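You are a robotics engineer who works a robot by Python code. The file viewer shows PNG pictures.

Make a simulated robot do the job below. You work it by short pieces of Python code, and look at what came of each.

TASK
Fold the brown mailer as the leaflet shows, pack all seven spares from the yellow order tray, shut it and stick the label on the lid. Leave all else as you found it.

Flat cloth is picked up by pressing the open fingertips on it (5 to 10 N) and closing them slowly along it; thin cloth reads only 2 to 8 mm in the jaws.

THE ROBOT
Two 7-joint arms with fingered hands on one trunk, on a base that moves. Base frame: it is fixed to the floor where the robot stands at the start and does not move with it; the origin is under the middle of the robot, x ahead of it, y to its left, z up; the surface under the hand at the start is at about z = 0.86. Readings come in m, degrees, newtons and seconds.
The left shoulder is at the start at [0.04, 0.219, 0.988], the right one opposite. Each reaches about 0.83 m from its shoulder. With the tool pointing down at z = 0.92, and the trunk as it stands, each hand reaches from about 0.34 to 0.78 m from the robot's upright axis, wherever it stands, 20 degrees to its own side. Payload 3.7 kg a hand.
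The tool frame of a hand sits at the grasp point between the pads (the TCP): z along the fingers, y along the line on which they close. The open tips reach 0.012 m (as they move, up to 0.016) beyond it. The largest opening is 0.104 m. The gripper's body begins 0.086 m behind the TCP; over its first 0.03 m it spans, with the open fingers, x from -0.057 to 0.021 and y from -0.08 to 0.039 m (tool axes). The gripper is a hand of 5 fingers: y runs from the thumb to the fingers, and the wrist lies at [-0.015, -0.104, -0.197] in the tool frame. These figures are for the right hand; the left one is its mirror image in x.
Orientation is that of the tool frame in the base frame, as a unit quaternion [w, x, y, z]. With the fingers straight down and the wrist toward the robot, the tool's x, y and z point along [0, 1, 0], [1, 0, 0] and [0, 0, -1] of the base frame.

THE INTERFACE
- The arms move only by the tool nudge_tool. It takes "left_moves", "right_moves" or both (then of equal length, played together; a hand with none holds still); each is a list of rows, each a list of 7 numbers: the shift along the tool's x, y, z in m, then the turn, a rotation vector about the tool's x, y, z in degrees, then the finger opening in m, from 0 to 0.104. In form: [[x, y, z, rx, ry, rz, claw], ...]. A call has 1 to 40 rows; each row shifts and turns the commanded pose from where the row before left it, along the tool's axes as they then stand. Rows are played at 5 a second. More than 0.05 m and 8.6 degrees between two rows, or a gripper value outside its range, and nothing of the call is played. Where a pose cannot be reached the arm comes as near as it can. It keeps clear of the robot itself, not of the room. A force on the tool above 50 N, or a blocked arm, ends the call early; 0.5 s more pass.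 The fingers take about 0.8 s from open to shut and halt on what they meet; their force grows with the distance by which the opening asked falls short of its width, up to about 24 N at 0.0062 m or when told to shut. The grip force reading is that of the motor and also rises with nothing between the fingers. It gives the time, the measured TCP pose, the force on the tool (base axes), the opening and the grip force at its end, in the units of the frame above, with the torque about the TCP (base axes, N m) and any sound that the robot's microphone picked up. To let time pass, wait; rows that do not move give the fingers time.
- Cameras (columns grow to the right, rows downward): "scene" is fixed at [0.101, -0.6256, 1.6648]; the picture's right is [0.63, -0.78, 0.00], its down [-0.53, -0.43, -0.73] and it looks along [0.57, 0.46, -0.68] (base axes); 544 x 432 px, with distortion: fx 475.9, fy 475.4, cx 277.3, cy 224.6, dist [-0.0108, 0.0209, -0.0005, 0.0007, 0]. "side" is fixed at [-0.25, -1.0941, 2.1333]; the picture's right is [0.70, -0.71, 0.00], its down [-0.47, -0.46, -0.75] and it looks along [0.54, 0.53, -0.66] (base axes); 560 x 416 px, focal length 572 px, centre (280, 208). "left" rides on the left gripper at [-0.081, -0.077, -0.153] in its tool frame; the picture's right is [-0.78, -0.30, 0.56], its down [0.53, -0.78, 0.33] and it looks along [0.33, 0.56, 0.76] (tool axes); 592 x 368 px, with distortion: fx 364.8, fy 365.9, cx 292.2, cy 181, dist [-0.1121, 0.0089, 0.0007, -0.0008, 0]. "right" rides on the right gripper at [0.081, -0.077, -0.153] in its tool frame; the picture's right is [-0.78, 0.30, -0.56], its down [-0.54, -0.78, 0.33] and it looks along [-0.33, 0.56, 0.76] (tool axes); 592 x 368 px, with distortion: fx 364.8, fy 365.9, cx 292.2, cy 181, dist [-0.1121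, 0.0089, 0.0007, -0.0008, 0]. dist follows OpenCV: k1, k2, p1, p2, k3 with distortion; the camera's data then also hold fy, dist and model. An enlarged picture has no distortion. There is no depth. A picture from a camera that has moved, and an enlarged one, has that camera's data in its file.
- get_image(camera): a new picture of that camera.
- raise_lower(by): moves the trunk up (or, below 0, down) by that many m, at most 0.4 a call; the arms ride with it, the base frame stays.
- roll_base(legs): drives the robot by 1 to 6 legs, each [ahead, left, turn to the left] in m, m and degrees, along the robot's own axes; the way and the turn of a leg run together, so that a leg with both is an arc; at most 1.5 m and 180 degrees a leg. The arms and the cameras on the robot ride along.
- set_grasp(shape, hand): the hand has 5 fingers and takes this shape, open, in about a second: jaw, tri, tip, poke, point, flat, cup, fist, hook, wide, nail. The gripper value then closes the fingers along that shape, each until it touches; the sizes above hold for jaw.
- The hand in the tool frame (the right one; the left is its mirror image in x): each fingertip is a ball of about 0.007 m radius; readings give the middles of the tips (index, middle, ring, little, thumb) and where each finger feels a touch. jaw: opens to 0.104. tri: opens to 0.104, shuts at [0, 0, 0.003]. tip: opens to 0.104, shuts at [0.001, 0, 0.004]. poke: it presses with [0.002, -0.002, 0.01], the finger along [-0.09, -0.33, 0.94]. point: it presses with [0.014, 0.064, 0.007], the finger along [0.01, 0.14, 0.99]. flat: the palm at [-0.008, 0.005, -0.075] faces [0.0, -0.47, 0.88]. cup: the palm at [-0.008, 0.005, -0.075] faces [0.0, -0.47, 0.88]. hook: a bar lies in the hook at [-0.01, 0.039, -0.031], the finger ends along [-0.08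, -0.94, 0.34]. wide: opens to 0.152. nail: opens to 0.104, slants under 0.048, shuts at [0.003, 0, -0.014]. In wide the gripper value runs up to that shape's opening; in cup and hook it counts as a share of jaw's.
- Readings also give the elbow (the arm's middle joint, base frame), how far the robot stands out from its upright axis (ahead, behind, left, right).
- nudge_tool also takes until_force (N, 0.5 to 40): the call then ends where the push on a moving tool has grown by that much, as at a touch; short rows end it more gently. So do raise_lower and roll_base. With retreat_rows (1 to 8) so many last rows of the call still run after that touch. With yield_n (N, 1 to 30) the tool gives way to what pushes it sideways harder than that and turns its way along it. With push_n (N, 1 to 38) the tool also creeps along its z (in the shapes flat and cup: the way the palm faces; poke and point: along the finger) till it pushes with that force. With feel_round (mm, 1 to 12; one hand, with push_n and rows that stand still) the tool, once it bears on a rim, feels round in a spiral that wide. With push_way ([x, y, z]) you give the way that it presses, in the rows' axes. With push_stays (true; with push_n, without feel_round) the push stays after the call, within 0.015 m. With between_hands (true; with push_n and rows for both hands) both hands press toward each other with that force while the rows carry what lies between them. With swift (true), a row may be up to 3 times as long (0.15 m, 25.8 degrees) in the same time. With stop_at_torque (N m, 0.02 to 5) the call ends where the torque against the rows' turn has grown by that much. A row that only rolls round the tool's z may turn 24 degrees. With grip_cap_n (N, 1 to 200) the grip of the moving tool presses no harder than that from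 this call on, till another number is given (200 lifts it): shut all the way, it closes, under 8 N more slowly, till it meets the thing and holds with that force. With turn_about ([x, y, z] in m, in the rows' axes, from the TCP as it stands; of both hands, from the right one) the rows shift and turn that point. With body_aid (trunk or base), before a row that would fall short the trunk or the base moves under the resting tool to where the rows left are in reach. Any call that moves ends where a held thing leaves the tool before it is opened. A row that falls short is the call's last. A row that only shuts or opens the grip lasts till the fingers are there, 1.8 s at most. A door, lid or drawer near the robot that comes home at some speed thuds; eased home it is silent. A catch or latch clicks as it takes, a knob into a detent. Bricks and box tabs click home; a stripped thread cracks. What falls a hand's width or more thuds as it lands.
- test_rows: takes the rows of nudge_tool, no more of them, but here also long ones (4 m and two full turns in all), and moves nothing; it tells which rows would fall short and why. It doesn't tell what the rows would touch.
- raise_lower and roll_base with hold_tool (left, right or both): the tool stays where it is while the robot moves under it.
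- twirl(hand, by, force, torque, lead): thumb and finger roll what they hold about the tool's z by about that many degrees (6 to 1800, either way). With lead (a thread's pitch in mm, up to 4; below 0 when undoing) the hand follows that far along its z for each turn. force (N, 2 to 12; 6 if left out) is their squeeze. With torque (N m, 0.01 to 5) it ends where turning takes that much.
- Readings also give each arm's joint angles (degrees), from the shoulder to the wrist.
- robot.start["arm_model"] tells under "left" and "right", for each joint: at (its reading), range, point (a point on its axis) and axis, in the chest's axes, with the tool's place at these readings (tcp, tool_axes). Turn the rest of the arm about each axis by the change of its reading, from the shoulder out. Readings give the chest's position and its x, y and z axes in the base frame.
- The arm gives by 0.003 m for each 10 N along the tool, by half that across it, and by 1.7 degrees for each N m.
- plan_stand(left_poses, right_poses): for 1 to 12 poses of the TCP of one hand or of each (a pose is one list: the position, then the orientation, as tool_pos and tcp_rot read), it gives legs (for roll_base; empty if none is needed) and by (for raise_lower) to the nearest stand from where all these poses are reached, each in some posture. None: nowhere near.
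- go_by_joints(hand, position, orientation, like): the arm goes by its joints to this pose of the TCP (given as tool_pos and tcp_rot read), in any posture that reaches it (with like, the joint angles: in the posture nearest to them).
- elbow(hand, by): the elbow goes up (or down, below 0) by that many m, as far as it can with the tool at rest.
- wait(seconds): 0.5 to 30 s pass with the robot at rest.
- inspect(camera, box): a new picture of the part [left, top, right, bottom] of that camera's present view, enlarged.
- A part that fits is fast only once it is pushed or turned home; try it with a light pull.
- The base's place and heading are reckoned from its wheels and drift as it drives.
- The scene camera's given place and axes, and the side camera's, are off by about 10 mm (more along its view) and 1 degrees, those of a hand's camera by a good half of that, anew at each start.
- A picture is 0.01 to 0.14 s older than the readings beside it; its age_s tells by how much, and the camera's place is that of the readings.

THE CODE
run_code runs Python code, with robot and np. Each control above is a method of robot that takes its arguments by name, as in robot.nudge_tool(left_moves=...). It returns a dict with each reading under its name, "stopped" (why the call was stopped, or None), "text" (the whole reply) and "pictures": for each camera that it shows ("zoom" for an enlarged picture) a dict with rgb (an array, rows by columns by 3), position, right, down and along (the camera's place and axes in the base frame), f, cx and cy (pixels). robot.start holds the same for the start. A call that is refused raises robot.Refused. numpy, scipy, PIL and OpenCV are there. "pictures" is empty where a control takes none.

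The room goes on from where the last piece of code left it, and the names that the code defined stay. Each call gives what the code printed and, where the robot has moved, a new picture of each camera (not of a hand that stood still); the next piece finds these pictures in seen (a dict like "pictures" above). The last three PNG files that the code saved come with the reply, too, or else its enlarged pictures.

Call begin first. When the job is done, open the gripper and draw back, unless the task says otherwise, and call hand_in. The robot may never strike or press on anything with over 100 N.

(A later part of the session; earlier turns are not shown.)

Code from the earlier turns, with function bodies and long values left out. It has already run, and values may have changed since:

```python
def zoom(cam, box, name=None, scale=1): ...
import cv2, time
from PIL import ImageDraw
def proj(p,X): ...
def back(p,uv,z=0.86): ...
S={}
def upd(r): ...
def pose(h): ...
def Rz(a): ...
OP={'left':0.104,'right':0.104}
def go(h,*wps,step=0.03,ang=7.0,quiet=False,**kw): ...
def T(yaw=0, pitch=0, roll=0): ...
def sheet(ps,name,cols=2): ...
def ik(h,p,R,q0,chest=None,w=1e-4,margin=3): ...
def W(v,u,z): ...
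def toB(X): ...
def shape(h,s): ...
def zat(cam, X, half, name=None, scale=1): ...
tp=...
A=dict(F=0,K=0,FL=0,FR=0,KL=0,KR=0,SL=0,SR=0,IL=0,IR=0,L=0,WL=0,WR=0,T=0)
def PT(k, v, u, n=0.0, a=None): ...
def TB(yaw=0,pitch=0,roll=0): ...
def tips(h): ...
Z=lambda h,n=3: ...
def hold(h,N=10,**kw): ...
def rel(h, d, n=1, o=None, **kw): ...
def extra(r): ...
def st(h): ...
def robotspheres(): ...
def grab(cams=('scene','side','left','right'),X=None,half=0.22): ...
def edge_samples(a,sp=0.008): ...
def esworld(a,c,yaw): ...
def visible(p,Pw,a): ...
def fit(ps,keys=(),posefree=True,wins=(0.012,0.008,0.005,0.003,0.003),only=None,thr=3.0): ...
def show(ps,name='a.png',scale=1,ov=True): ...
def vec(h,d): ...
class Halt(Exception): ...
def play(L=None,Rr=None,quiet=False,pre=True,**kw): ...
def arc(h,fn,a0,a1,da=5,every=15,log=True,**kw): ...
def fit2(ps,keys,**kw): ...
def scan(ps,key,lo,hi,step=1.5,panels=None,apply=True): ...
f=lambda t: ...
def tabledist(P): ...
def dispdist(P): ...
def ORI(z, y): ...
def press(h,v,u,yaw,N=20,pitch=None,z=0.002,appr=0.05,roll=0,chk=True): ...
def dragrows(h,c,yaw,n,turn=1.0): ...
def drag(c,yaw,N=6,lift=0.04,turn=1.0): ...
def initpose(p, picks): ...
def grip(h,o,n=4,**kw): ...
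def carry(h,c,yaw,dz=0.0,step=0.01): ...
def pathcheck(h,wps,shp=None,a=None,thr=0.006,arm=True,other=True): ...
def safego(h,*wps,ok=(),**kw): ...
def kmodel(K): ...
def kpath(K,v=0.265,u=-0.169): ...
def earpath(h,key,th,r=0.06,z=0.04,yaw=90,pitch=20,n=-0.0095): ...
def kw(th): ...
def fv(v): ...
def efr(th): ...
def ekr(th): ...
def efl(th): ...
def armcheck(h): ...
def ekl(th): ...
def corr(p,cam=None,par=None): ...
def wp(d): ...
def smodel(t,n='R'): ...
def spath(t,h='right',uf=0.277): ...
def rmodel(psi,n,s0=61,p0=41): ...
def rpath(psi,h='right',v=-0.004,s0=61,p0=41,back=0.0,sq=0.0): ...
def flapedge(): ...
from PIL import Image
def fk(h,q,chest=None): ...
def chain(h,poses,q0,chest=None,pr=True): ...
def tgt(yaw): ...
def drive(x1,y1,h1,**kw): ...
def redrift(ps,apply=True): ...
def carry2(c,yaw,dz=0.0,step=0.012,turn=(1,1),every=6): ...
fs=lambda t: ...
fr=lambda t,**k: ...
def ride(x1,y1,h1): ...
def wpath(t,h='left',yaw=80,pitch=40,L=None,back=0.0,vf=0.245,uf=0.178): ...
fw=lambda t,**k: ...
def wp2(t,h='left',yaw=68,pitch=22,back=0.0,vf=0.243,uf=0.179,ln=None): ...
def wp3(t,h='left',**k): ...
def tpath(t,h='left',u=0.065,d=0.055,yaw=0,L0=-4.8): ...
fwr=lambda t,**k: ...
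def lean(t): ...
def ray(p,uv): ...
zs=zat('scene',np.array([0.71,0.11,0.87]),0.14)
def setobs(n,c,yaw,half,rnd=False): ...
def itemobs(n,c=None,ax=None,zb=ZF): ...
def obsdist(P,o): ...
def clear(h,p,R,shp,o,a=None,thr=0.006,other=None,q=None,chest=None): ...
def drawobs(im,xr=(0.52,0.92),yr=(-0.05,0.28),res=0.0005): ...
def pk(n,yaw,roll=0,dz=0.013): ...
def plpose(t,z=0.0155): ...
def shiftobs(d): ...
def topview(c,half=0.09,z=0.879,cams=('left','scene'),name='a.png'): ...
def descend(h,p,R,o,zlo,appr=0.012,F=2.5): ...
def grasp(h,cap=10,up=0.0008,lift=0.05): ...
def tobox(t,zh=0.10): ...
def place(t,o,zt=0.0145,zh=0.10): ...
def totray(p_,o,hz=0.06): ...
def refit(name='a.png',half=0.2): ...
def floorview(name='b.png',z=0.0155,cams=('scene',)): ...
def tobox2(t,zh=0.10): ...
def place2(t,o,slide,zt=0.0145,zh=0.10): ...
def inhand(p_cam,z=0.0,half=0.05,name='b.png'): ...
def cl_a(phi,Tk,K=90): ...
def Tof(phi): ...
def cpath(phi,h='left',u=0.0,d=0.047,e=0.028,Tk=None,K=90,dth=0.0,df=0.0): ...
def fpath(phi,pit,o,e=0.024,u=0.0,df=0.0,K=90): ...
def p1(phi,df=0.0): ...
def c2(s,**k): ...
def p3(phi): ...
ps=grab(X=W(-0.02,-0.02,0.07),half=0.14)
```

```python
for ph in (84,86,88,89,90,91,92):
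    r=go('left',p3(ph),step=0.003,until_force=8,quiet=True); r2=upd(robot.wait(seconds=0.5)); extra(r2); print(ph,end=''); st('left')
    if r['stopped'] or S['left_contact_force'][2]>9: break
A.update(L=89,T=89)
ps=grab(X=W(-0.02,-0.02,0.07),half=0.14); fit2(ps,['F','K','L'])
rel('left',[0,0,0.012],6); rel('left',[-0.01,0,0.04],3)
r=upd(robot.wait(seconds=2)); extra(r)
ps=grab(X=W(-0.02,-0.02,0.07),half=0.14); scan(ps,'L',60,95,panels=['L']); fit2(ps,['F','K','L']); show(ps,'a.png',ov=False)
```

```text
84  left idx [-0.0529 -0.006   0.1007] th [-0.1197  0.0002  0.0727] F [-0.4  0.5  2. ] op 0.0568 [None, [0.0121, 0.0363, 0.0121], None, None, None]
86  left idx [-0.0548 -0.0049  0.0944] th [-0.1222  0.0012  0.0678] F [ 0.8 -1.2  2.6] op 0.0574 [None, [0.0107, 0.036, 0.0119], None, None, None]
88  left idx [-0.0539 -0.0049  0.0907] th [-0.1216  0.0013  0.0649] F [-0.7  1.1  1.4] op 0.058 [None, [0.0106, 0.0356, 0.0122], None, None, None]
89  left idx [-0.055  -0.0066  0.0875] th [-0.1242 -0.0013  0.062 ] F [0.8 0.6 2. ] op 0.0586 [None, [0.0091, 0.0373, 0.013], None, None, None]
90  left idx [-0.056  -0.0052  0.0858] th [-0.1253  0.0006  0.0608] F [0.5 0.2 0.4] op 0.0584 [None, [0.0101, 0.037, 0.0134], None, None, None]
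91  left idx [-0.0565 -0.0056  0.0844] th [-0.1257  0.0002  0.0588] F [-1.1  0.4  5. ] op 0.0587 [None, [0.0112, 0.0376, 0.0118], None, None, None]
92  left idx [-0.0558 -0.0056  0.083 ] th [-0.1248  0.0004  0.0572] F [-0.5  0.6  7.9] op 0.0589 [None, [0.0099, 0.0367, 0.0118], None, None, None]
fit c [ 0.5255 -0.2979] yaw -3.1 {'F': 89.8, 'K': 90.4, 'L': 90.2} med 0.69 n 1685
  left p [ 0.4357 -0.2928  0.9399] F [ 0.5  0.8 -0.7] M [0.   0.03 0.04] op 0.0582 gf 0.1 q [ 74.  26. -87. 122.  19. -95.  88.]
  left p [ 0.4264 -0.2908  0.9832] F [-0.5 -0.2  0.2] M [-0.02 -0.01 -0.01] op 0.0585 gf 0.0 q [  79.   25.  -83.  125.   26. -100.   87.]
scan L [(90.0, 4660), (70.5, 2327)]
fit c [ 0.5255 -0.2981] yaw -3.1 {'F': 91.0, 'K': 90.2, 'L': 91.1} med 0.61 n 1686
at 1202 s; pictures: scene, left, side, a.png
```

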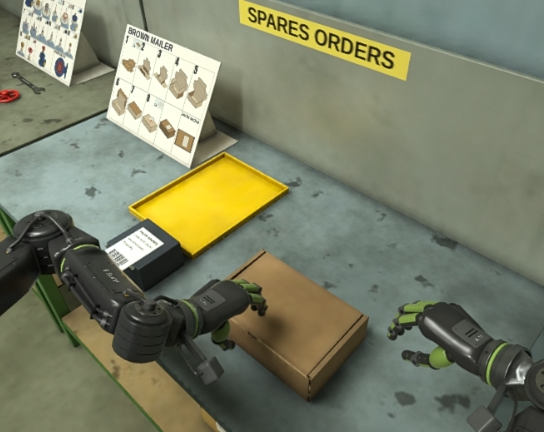

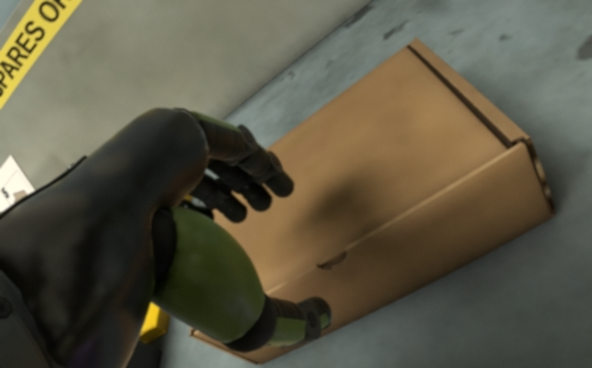

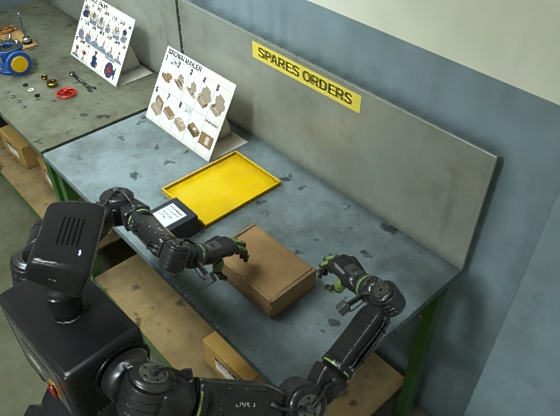

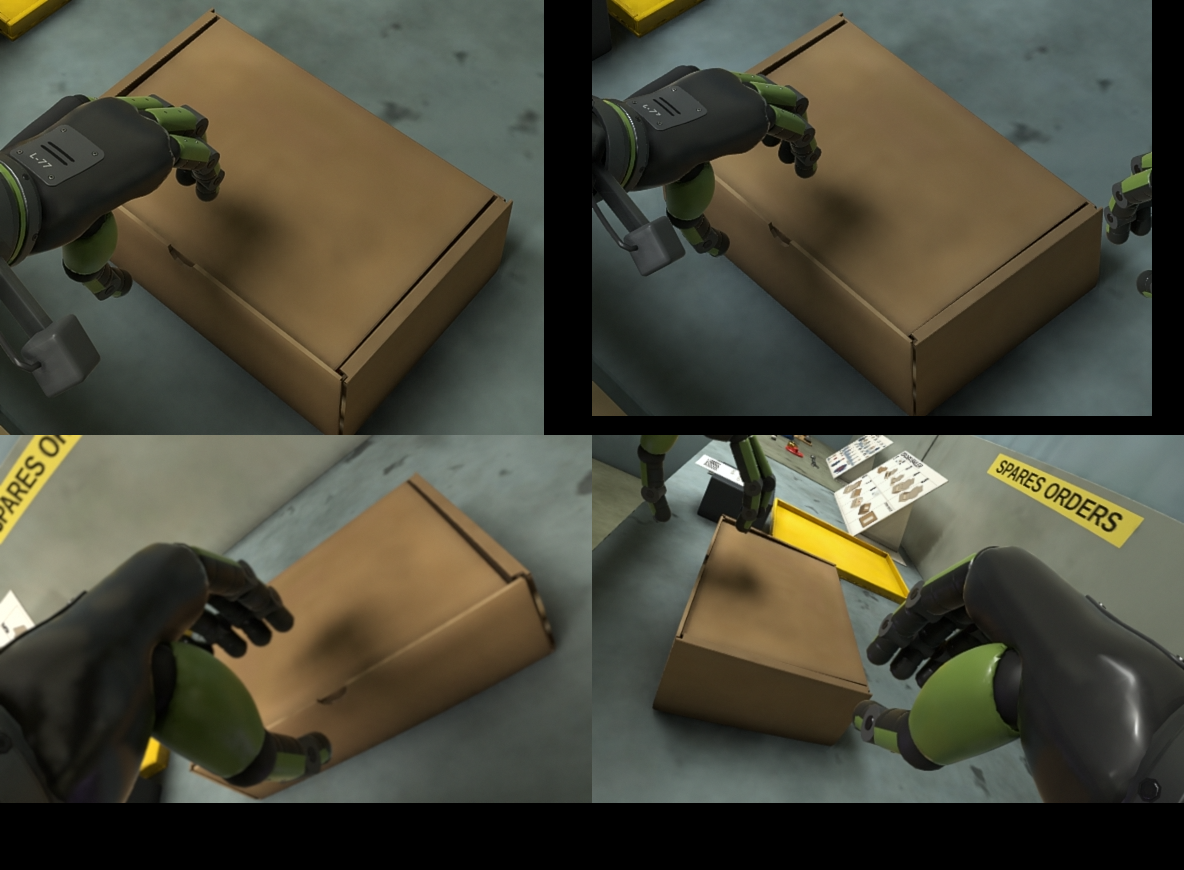

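```python
safego('left',(W(-0.09,0.0,0.2),TB(0,10),0.03))
z1=corr(dict(zoom('scene',[85,212,195,300],'a.png',2),cam='scene'))
z2=corr(dict(zoom('side',[128,185,215,250],'b.png',2),cam='side'))
z3=dict(zoom('scene',[160,118,210,158],'c.png',2))
```

```text
pathcheck left {}
  left p [ 0.4355 -0.2946  1.0556] F [1.  0.5 0.6] M [0.01 0.03 0.02] op 0.0369 gf 0.1 q [  88.   22.  -71.  115.   48. -103.   78.]
at 1203 s; pictures: scene, left, side, a.png, b.png, c.png
```

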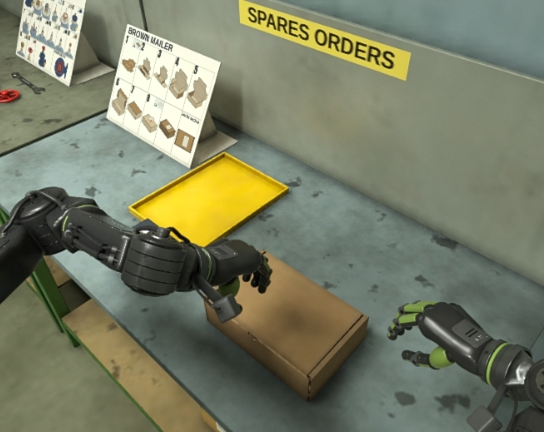

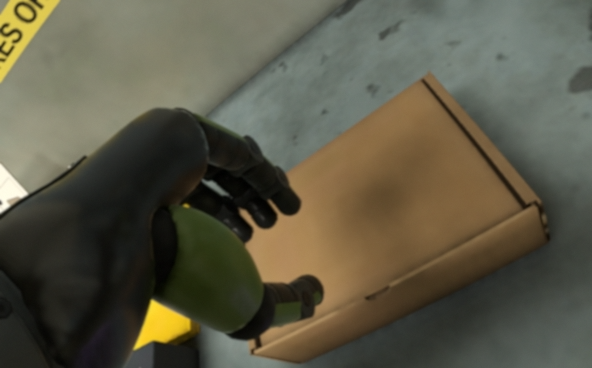

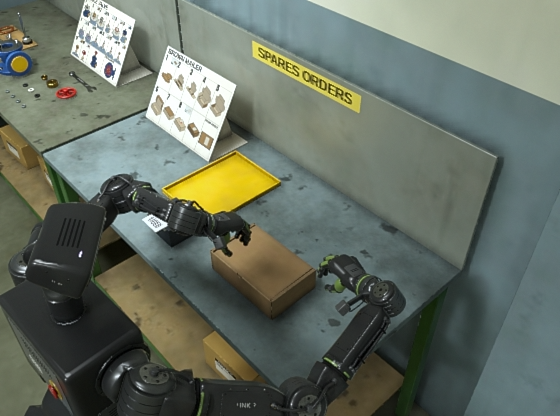

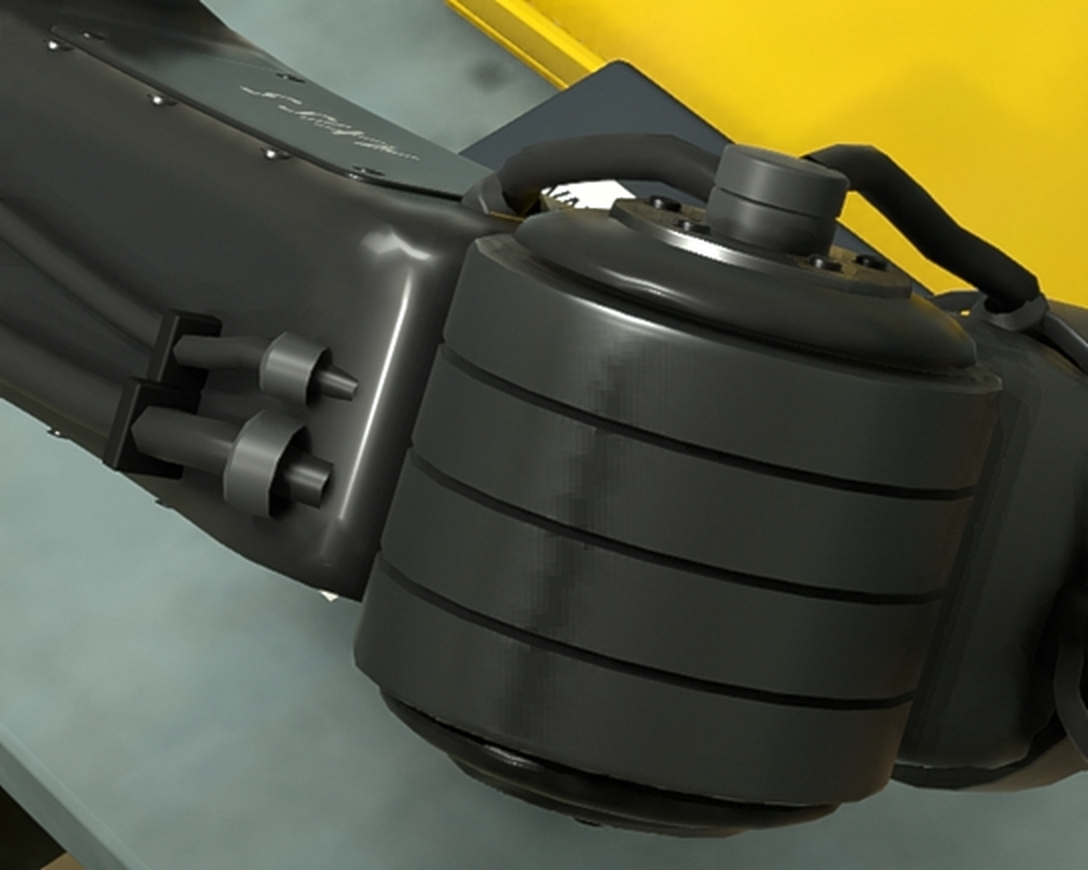

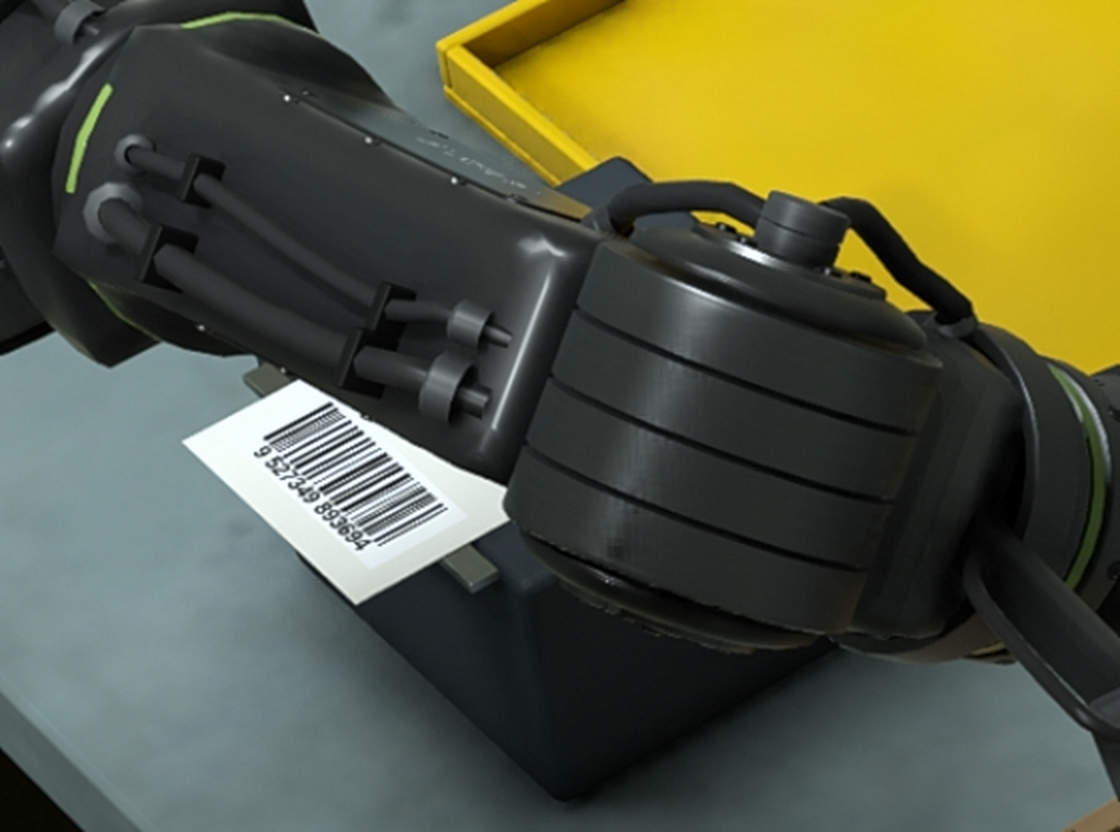

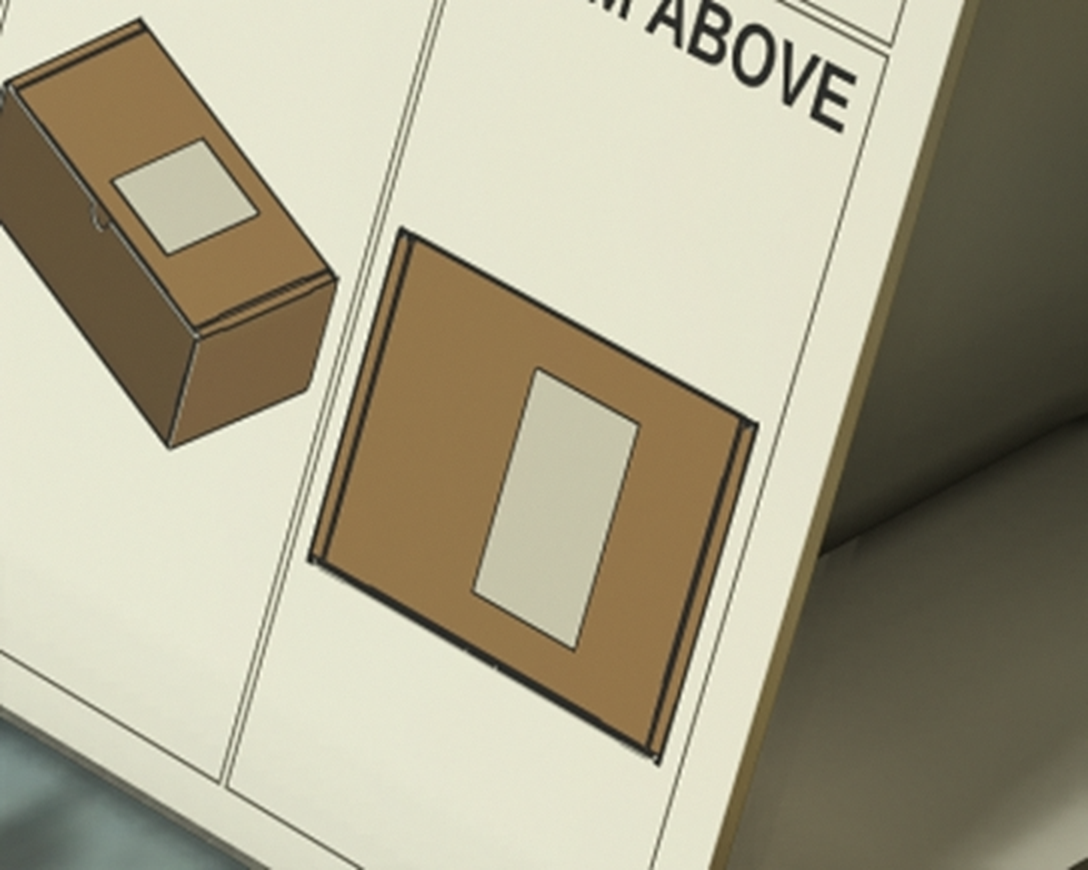

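```python
Hm=cv2.getPerspectiveTransform(np.float32([(401,228),(759,425),(659,765),(308,561)]),np.float32([(0.087,0.133),(0.087,-0.133),(-0.087,-0.133),(-0.087,0.133)]))
LC=cv2.perspectiveTransform(np.float32([[(537,367),(640,425),(576,651),(472,591)]]),Hm)[0]; print(LC.round(4),LC.mean(0))
safego('right',(np.array([0.45,-0.60,1.10]),T(45,15),0.02))
safego('left',(np.array([0.40,-0.12,1.10]),T(-15,20),0.03))
drive(-0.17,-0.12,0)
fit2(grab(('scene','side'),X=W(0,0,0.05)),[])
z1=corr(dict(zoom('scene',[85,212,195,300],'a.png',2),cam='scene'))
z2=corr(dict(zoom('side',[128,185,215,250],'b.png',2),cam='side'))
```

```text
[[ 0.0586  0.0183]
 [ 0.0582 -0.0583]
 [-0.0577 -0.0592]
 [-0.0577  0.019 ]] [ 0.0003 -0.02  ]
pathcheck right {}
  right p [ 0.4526 -0.6014  1.0987] F [ 0.9  0.6 -0.7] M [-0.02  0.    0.03] op 0.0195 gf 0.0 q [ 62.  60. -28.  98.  95. -78. -16.]
pathcheck left {}
  left p [ 0.3983 -0.118   1.1007] F [-0.4 -0.2 -0.7] M [0.   0.01 0.  ] op 0.0315 gf 0.1 q [ 81.  67. -55. 137.  60. -78.  55.]
None [-0.1707, -0.1176, -0.5] [-0.1686, -0.1219, 1.1508]
  left p [0.2741 0.0712 1.1003] F [-1.1  0.9  0.5] M [-0.04 -0.02 -0.02] op 0.0315 gf 0.0 q [ 81.  66. -55. 137.  60. -78.  55.]
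  right p [ 0.3348 -0.4089  1.0994] F [ 0.4 -0.5  0.1] M [-0.02  0.03 -0.01] op 0.0195 gf 0.0 q [ 61.  60. -28.  98.  95. -78. -16.]
fit c [ 0.5254 -0.2967] yaw -3.0 {} med 0.66 n 864
at 1210 s; pictures: scene, right, left, side, a.png, b.png
```

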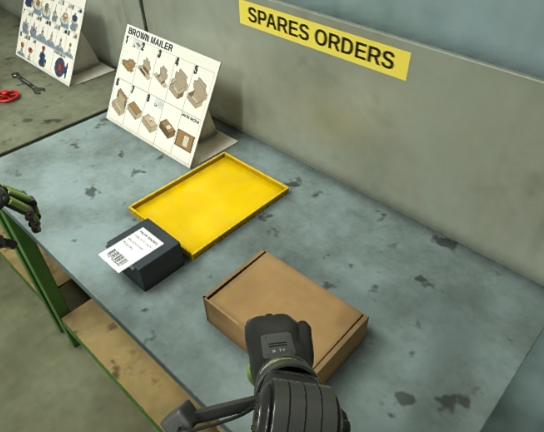

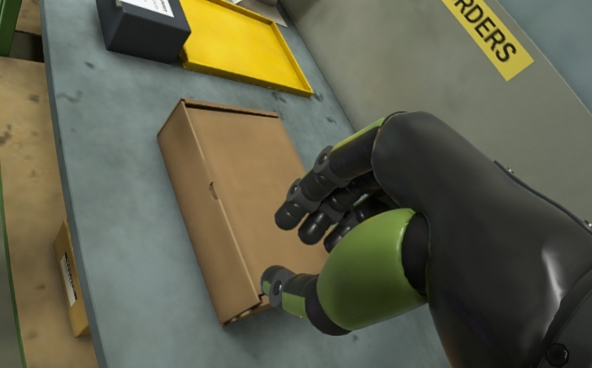

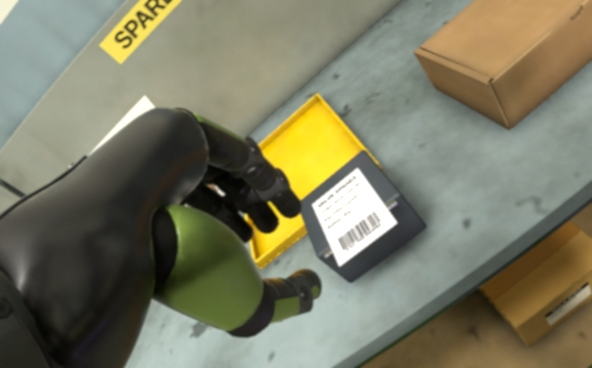

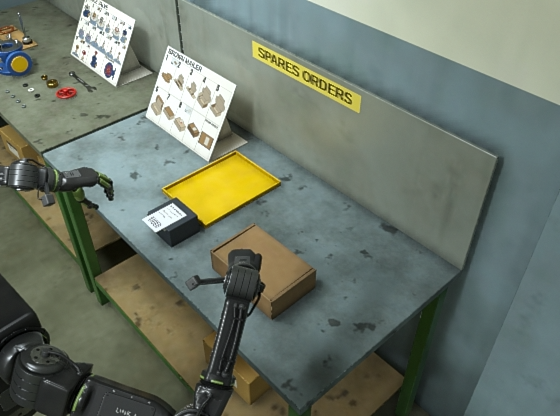

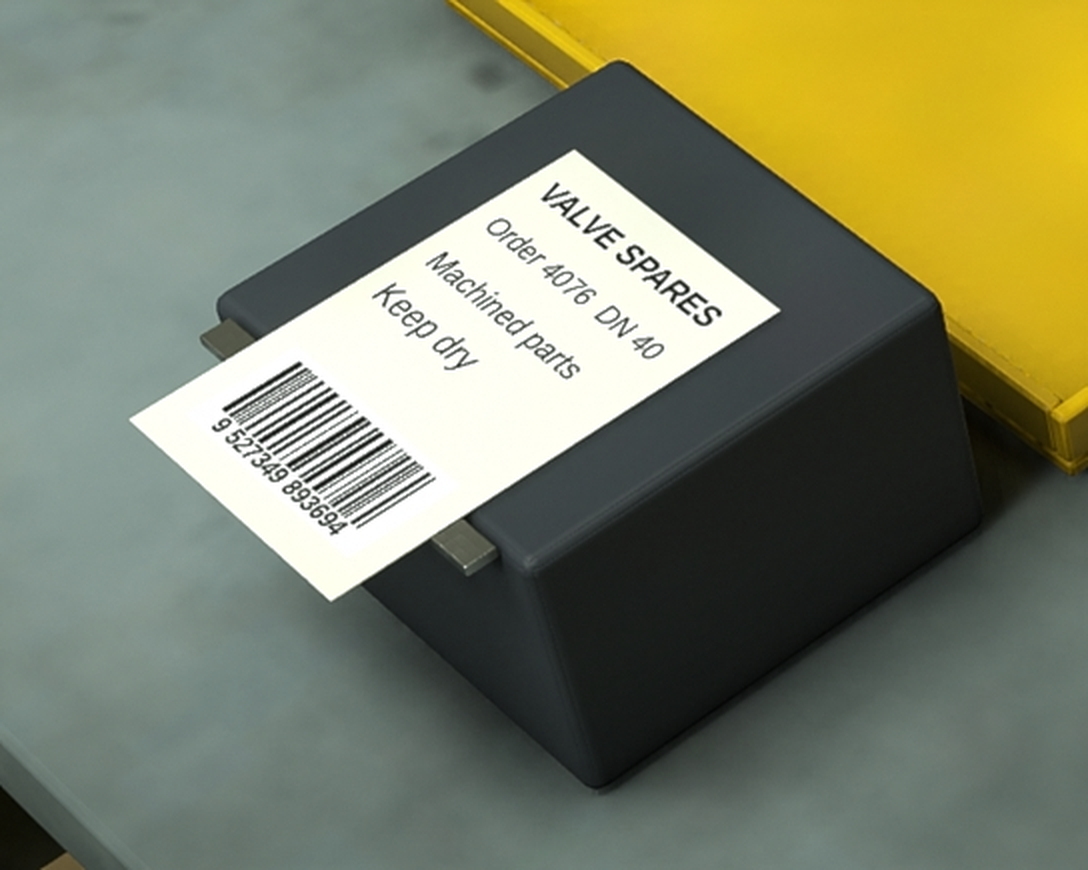

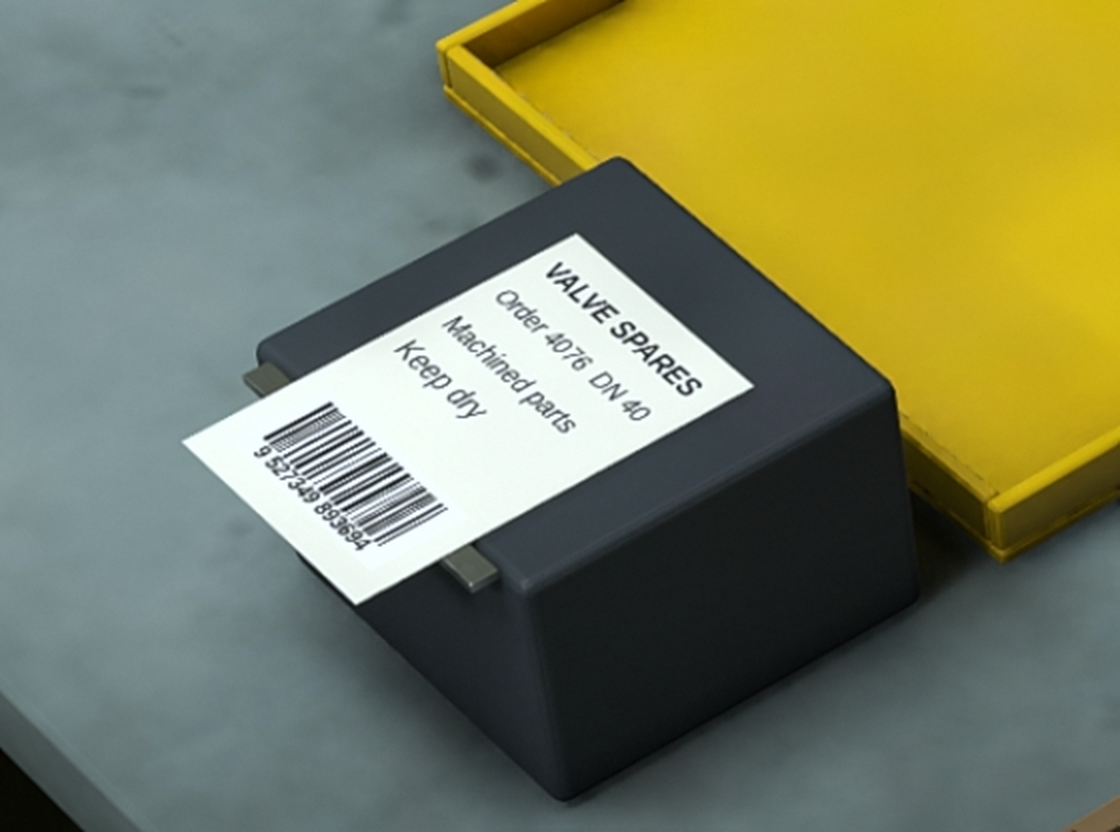

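```python
def quad(p,guess):
    # refine a white quadrilateral near the projected 3D corners
    g=p['rgb'].astype(np.float32).min(2); g=cv2.GaussianBlur(g,(0,0),0.8); uv=proj(p,np.array(guess)); c=uv.mean(0)
    m=(g>0.78*np.percentile(g[max(0,int(c[1])-25):int(c[1])+25,max(0,int(c[0])-25):int(c[0])+25],90)).astype(np.uint8)
    m=cv2.morphologyEx(m,cv2.MORPH_CLOSE,np.ones((7,7),np.uint8))
    cs,_=cv2.findContours(m,cv2.RETR_EXTERNAL,cv2.CHAIN_APPROX_NONE); cs=[k for k in cs if cv2.pointPolygonTest(k,(float(c[0]),float(c[1])),False)>=0]
    k=cs[0][:,0].astype(float); hull=cv2.convexHull(cs[0]); e=1
    while len(cv2.approxPolyDP(hull,e,True))>4: e+=0.5
    Q=cv2.approxPolyDP(hull,e,True)[:,0].astype(float); Q=np.array([Q[np.argmin(np.linalg.norm(Q-Q.mean(0)-(x-c),axis=1))] for x in uv])
    Ls=[]
    for i in range(4):
        a,b=Q[i],Q[(i+1)%4]; d=(b-a)/np.linalg.norm(b-a); n=np.array([-d[1],d[0]]); t=(k-a)@d/np.linalg.norm(b-a); s=k[(abs((k-a)@n)<5)&(t>0.1)&(t<0.9)]
        vx,vy,x0,y0=cv2.fitLine(s.astype(np.float32),cv2.DIST_HUBER,0,0.01,0.01).ravel(); Ls.append(np.cross([x0,y0,1],[x0+vx,y0+vy,1]))
    X=np.array([np.cross(Ls[i-1],Ls[i]) for i in range(4)]); return X[:,:2]/X[:,2:]
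def tri3(ps,uvs):
    M=np.zeros((3,3)); b=np.zeros(3)
    for p,uv in zip(ps,uvs):
        d=ray(p,uv); P_=np.eye(3)-np.outer(d,d); M+=P_; b+=P_@np.array(p['position'])
    X=np.linalg.solve(M,b); return X,[round(float(np.linalg.norm(np.cross(X-p['position'],ray(p,uv))))*1000,1) for p,uv in zip(ps,uvs)]
px=np.array([(130,419),(331,602),(781,310),(574,150)])/2-0.25
G=np.array([back(z1,u,0.94) for u in px]); print(G.round(4))
zl=zat('left',G.mean(0),0.09)
Q1=quad(z1,G); Ql=quad(zl,G); Q2=quad(z2,G)
LB=[]
for i in range(4):
    X,e=tri3([z1,zl],[Q1[i],Ql[i]]); LB.append(X); print(X.round(4),e)
LB=np.array(LB); print([round(float(np.linalg.norm(LB[i]-LB[(i+1)%4])),4) for i in range(4)])
for zz in (0.93,0.94,0.95):
    a=np.array([back(z1,u,zz) for u in Q1]); b=np.array([back(zl,u,zz) for u in Ql]); print(zz,a.mean(0).round(4),b.mean(0).round(4),np.linalg.norm(a[1]-a[2]).round(4),np.linalg.norm(b[1]-b[2]).round(4),np.linalg.norm(a[1]-a[0]).round(4),np.linalg.norm(b[1]-b[0]).round(4))
f0=back(z1,(597/2,792/2),0.86); f1=back(z1,(982/2,528/2),0.86); print('foot',f0,f1)
for zz in (0.93,0.94,0.95): print(zz,back(z1,(530/2,568/2),zz),back(z1,(938/2,300/2),zz))
sheet([zl],'a.png',cols=1)
```

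```text
[[0.3911 0.0902 0.94  ]
 [0.3851 0.0147 0.94  ]
 [0.4985 0.0063 0.94  ]
 [0.5039 0.0815 0.94  ]]
[0.3942 0.0972 0.934 ] [0.8, 0.8]
[0.3885 0.0214 0.934 ] [0.6, 0.6]
[0.5019 0.0126 0.9342] [0.5, 0.5]
[0.5077 0.0879 0.934 ] [0.7, 0.7]
[0.0759, 0.1137, 0.0755, 0.1138]
0.93 [0.4495 0.0579 0.93  ] [0.4535 0.0556 0.93  ] 0.1145 0.1155 0.076 0.0772
0.94 [0.4445 0.0484 0.94  ] [0.4423 0.0544 0.94  ] 0.1129 0.1116 0.0749 0.0746
0.95 [0.4396 0.039  0.95  ] [0.431  0.0533 0.95  ] 0.1114 0.1076 0.0739 0.0719
foot [ 0.4193 -0.0037  0.86  ] [ 0.5249 -0.0129  0.86  ]
0.93 [ 0.4208 -0.0014  0.93  ] [ 0.5277 -0.0099  0.93  ]
0.94 [ 0.4162 -0.0101  0.94  ] [ 0.5217 -0.0184  0.94  ]
0.95 [ 0.4117 -0.0187  0.95  ] [ 0.5157 -0.027   0.95  ]
at 1210 s; pictures: a.png
```

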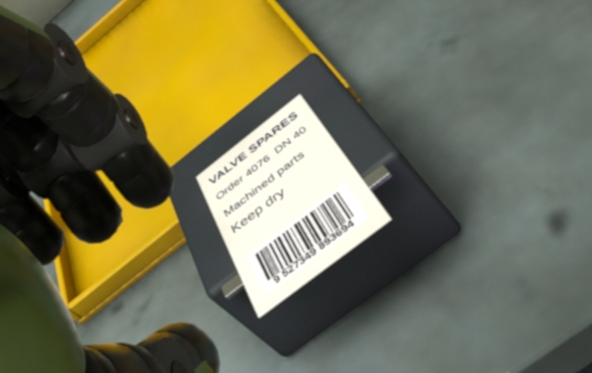

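```python
lyaw=np.degrees(np.arctan2(*((LB[2]+LB[3]-LB[0]-LB[1])[1::-1]))); ln=(LB[0]+LB[1])/2; ld=Rz(lyaw)@np.array([1,0,0]); print(lyaw,ln)
dc=ln+ld*(0.033+0.055); setobs('disp2',[dc[0],dc[1],0.8965],lyaw,[0.056,0.064,0.0365]); bc=ln+ld*0.029; setobs('bar',[bc[0],bc[1],0.9315],lyaw,[0.0045,0.052,0.002])
def dispdist(P): return np.full(len(P),1.0)
def lpose(back=0.0,dz=0.0,pit=90): R=T(lyaw,pit); return (ln+ld*(0.012-back)+[0,0,dz]-R@np.array([0,0,0.0035]),R)
for ch in ((-0.169,-0.122,1.15,-0.5),(-0.169,-0.122,1.02,-0.5),(-0.169,-0.122,0.95,-0.5),(-0.22,-0.16,1.02,-0.5)):
    print(ch); q=[60,30,-80,110,-30,-80,90]
    for w in (lpose(0.06,0.03,80),lpose(0.05),lpose(),lpose(0.08,0.04)):
        q,e=ik('left',*w,q,ch); print('   ',q.round(),round(e*1000),fk('left',q,ch)[2][3].round(2),clear('left',*w,'tri',0.026,thr=0.02,q=q,chest=ch))
def splace(tau,gap=0.0,pin=0.012):
    R=TB(0,90-tau); far=W(0.057,-0.020,0.0785+gap); d=R[:,2]
    return (far-d*(0.114-pin)-R@np.array([0,0,0.0035]),R)
for tau in (14,17,20,25): print(tau,clear('left',*splace(tau),'tri',0.0,thr=0.015),clear('left',*splace(tau),'tri',0.012,thr=0.015))
```

```text
-4.579122050416448 [0.3914 0.0593 0.934 ]
(-0.169, -0.122, 1.15, -0.5)
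    [ 50.  54. -96. 115. -74. -81. 121.] 0 [0.03 0.34 1.02] {}
    [ 47.  46. -98.  99. -85. -89. 130.] 0 [0.04 0.31 0.99] {}
    [ 50.  42. -96.  90. -83. -85. 135.] 0 [0.06 0.29 0.99] {'thumb-disp2': 13.6, 'f0-bar': 17.3, 'index-bar': 17.3, 'thumb-bar': 14.1}
    [ 48.  52. -98. 111. -85. -89. 124.] 0 [0.03 0.34 1.01] {}
(-0.169, -0.122, 1.02, -0.5)
    [ 57.  61. -82. 132. -56. -72. 105.] 0 [0.02 0.37 0.93] {}
    [ 53.  56. -86. 120. -75. -77. 117.] 0 [0.03 0.35 0.9 ] {}
    [ 56.  51. -85. 110. -73. -73. 121.] 0 [0.05 0.33 0.9 ] {'thumb-disp2': 13.6, 'f0-bar': 17.3, 'index-bar': 17.3, 'thumb-bar': 14.1}
    [ 54.  61. -85. 130. -71. -77. 111.] 0 [0.02 0.36 0.92] {}
(-0.169, -0.122, 0.95, -0.5)
    [ 64.  62. -74. 137. -41. -69.  97.] 0 [0.03 0.37 0.88] {}
    [ 57.  59. -79. 127. -65. -71. 109.] 0 [0.03 0.36 0.85] {}
    [ 60.  53. -78. 117. -64. -67. 113.] 0 [0.05 0.34 0.85] {'thumb-disp2': 13.6, 'f0-bar': 17.3, 'index-bar': 17.3, 'thumb-bar': 14.1}
    [ 61.  62. -77. 136. -58. -72. 103.] 0 [0.02 0.37 0.87] {}
(-0.22, -0.16, 1.02, -0.5)
    [ 59.  63. -80. 122. -56. -63. 115.] 0 [-0.04  0.33  0.94] {}
    [ 55.  57. -83. 110. -75. -70. 127.] 0 [-0.02  0.31  0.91] {}
    [ 58.  51. -83.  99. -75. -66. 131.] 0 [0.01 0.29 0.91] {'thumb-disp2': 13.6, 'f0-bar': 17.3, 'index-bar': 17.3, 'thumb-bar': 14.1}
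    [ 57.  63. -82. 120. -70. -70. 122.] 0 [-0.04  0.33  0.93] {}
14 {'thumb-F': -5.3, 'thumb-L': -0.6, 'thumb-T': -0.6} {'thumb-F': -7.2, 'thumb-L': -3.6, 'thumb-T': -3.6}
17 {'thumb-F': 1.8, 'thumb-L': 6.3, 'thumb-T': 6.3} {'thumb-F': -0.6, 'thumb-L': 3.6, 'thumb-T': 3.6}
20 {'thumb-F': 9.1, 'thumb-L': 13.3, 'thumb-T': 13.3} {'thumb-F': 6.7, 'thumb-L': 10.8, 'thumb-T': 10.8}
25 {} {}
at 1210 s; pictures: none, as the robot has not moved
```

```python
shape('left','tri')
w1=lpose(0.10,0.10,55); w2=lpose(0.07,0.02,85); w3=lpose(0.04)
safego('left',(*w1,0.028),w2,w3); grip('left',0.028,2)
print(pose('left')[0]-w3[0])
zl2=zat('left',LB.mean(0),0.08); zs=zat('scene',LB.mean(0)-ld*0.05,0.1)
def mark(p,pts,scale=2):
    im=Image.fromarray(p['rgb']).resize((p['rgb'].shape[1]*scale,p['rgb'].shape[0]*scale),Image.BICUBIC); d=ImageDraw.Draw(im)
    for X in pts: u=(proj(p,np.array(X))+0.5)*scale; d.ellipse([u[0]-3,u[1]-3,u[0]+3,u[1]+3],outline=(255,0,0))
    return im
tp=lambda h:[pose(h)[0]+pose(h)[1]@np.array(x) for x in S[h+'_fingertips']]
sheet([mark(zl2,list(LB)+tp('left'),1),mark(zs,list(LB)+tp('left'),1)],'a.png')
```

```text
left tri 0.0981 [[-0.0077, 0.0557, 0.0044], [0.0088, 0.0565, 0.0046], [0.0249, -0.0078, -0.0509], [0.0361, -0.0085, -0.0558], [0.0005, -0.0583, 0.002]]
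pathcheck left {'IK': -18}
Traceback (most recent call last):
  File "code177", line 3, in <module>
    safego('left',(*w1,0.028),w2,w3); grip('left',0.028,2)
    ~~~~~~^^^^^^^^^^^^^^^^^^^^^^^^^^
  File "code49", line 22, in safego
    if bad: raise Halt('unsafe %s'%bad)
            ^^^^^^^^^^^^^^^^^^^^^^^^^^^
Halt: unsafe {'IK': -18}
at 1211 s; pictures: scene, left, side
```

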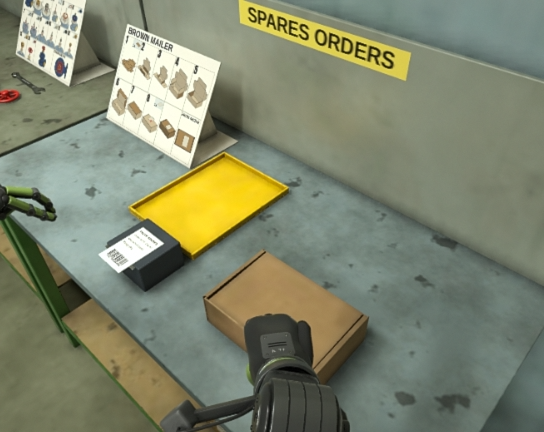

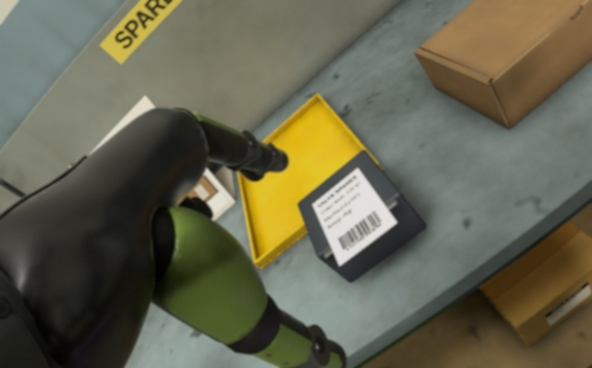

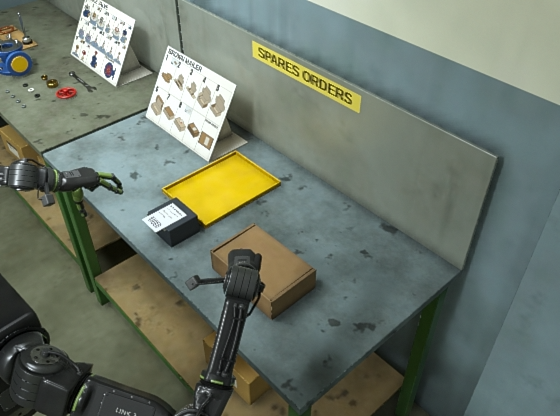

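```python
w0_=lpose(0.0,0.15,25); w1=lpose(0.0,0.11,60); w2=lpose(0.04,0.05,86); w3=lpose(0.04)
chain('left',[w0_,w1,w2,w3],S['left_joint angles'])
safego('left',(*w0_,0.028),w1,w2,w3); grip('left',0.028,2)
print(pose('left')[0]-w3[0])
zl2=zat('left',LB.mean(0),0.08); zs=zat('scene',LB.mean(0)-ld*0.05,0.1)
def mark(p,pts,scale=2):
    im=Image.fromarray(p['rgb']).resize((p['rgb'].shape[1]*scale,p['rgb'].shape[0]*scale),Image.BICUBIC); d=ImageDraw.Draw(im)
    for X in pts: u=(proj(p,np.array(X))+0.5)*scale; d.ellipse([u[0]-3,u[1]-3,u[0]+3,u[1]+3],outline=(255,0,0))
    return im
tp=lambda h:[pose(h)[0]+pose(h)[1]@np.array(x) for x in S[h+'_fingertips']]
sheet([mark(zl2,list(LB)+tp('left'),1),mark(zs,list(LB)+tp('left'),1)],'a.png')
```

```text
l [ 80.  50. -63. 116.  40. -76.  57.] 0 elbow [0.09 0.33 1.12]
    l [ 53.  55. -67. 124. -27. -60.  89.] 0 elbow [0.04 0.35 1.04]
    l [ 42.  51. -82. 110. -81. -75. 122.] 0 elbow [0.02 0.33 0.99]
    l [ 39.  46. -85.  97. -90. -82. 131.] 0 elbow [0.02 0.31 0.97]
pathcheck left {}
  left p [0.3599 0.0594 0.9325] F [-0.5 -0.5  0.8] M [ 0.01  0.   -0.01] op 0.0284 gf 0.0 q [ 29.  44. -71.  97. -97. -74. 132.]
  left idx [-0.1813  0.3373  0.0944] th [-0.1815  0.3466  0.0509] F [-0.1 -0.7 -0.1] op 0.0284 
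[ 0.     -0.0024 -0.0014]
at 1216 s; pictures: scene, left, side, a.png
```

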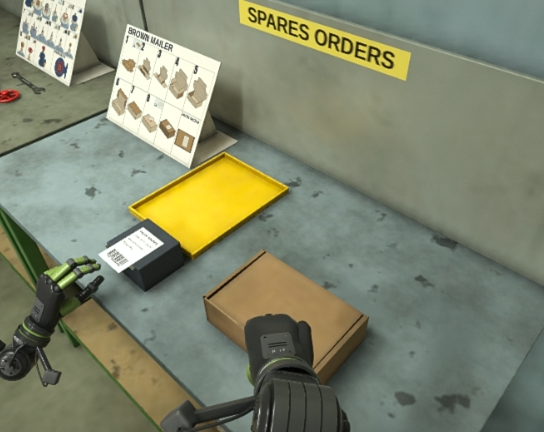

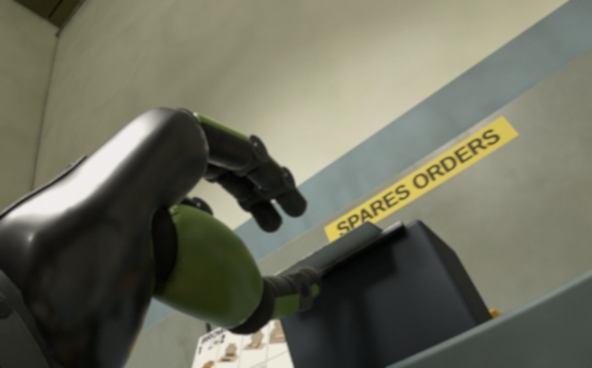

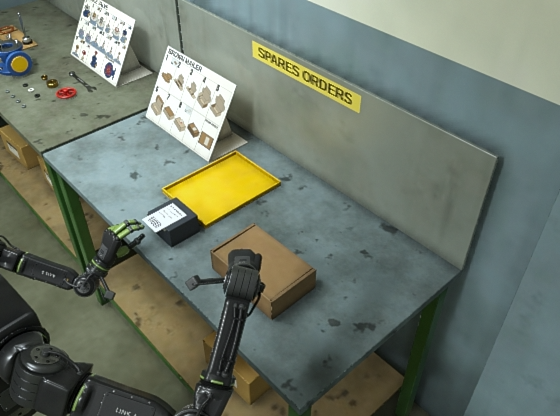

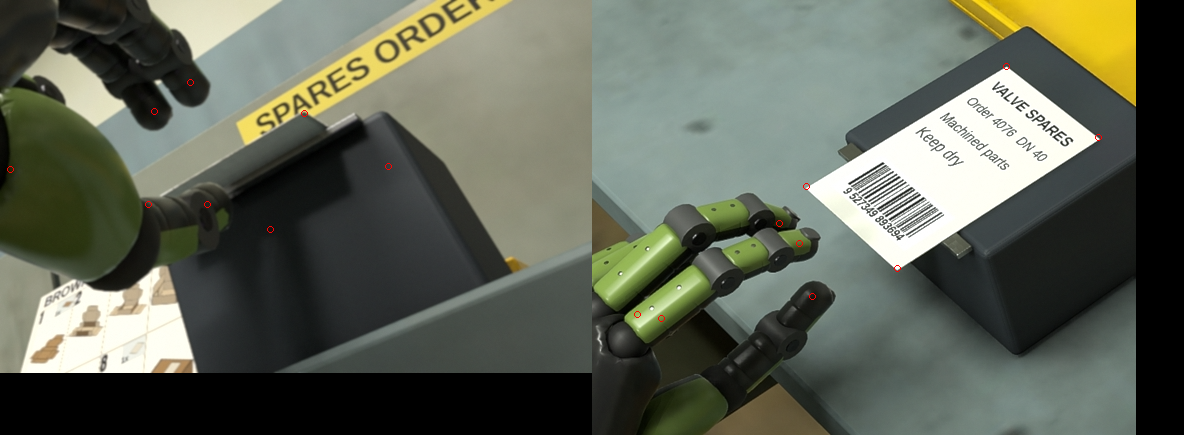

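```python
w=lpose(0.0)
go('left',w,step=0.008,until_force=2.5); grip('left',0.028,2); e=pose('left')[0]-w[0]; print(e)
go('left',w,quiet=True); grip('left',0.014,2); print(pose('left')[0]-w[0])
r=grip('left',0.0,4,grip_cap_n=7); print(S['left_finger_force'],pose('left')[0]-w[0])
zl2=zat('left',ln+ld*0.02,0.05); zs=zat('scene',LB.mean(0)-ld*0.03,0.08)
sheet([mark(zl2,list(LB),1),mark(zs,list(LB),1)],'a.png')
```

```text
left p [0.3999 0.0617 0.9355] F [-0.4 -0.5 -0.6] M [0.01 0.   0.02] op 0.0284 gf 0.0 q [ 34.  41. -72.  90. -95. -72. 135.]
  left idx [-0.1416  0.3417  0.0971] th [-0.1418  0.3511  0.0536] F [ 0.1 -0.2  0.2] op 0.0284 
[0.0001 0.0031 0.0013]
  left idx [-0.1404  0.3386  0.0876] th [-0.1414  0.347   0.0588] F [ 0.4  0.5 -1.2] op 0.0126 
[-0.0002 -0.0012  0.0001]
  left idx [-0.1387  0.3376  0.0805] th [-0.14    0.3481  0.0695] F [ 0.7 -0.5  1.7] op 0.0 [[-0.0087, -0.0003, 0.0037], [0.008, -0.0002, 0.0036], None, None, [0.0001, 0.0002, 0.0022]]
7.0 [ 0.002  -0.0011  0.0018]
at 1222 s; pictures: scene, left, side, a.png
```

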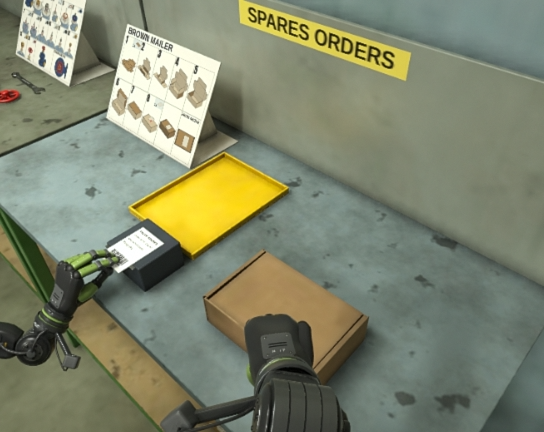

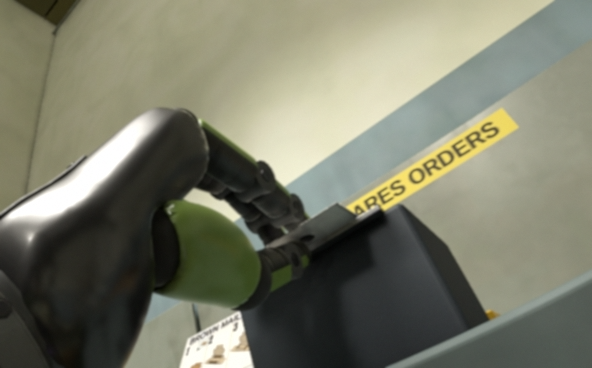

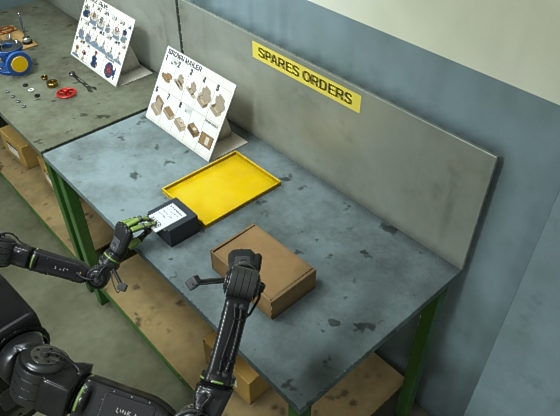

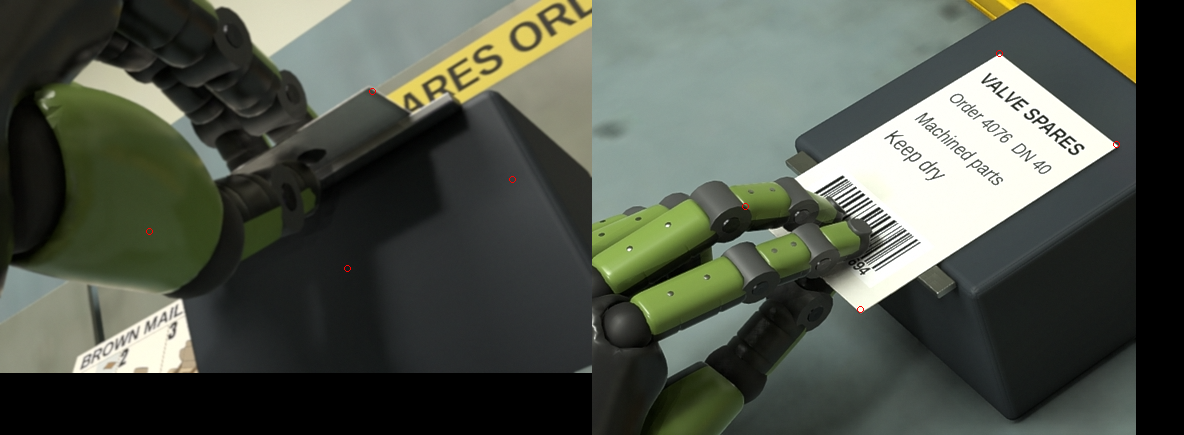

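```python
grip('left',0.0,3,grip_cap_n=13)
for i in range(4):
    p,R=pose('left'); r=go('left',(p-ld*0.005+[0,0,0.001],R),step=0.0025,until_force=5,quiet=True); r2=upd(robot.wait(seconds=0.5)); extra(r2)
    print(pose('left')[0].round(4),r2.get('left_mean force'),r2.get('left_touch') is not None,r['stopped'])
    if r['stopped']: break
zl2=zat('left',ln+ld*0.01,0.06); zs=zat('scene',LB.mean(0)-ld*0.03,0.08)
sheet([mark(zl2,list(LB),1),mark(zs,list(LB),1)],'a.png')
```

```text
left idx [-0.1375  0.3377  0.0812] th [-0.1402  0.3477  0.0694] F [ 0.5 -0.8  2.1] op 0.0 [[-0.0094, 0.0004, 0.0054], [0.0094, -0.0002, 0.0037], None, None, [-0.0003, 0.0001, 0.002]]
[0.3998 0.0587 0.9353] [2.82, -0.28, 2.21] True stopped in row 3 (left hand): the force on the tool changed by as much as was asked; the commanded pose now lies on the row's line, as far along as the tool got
at 1225 s; pictures: scene, left, side, a.png
```

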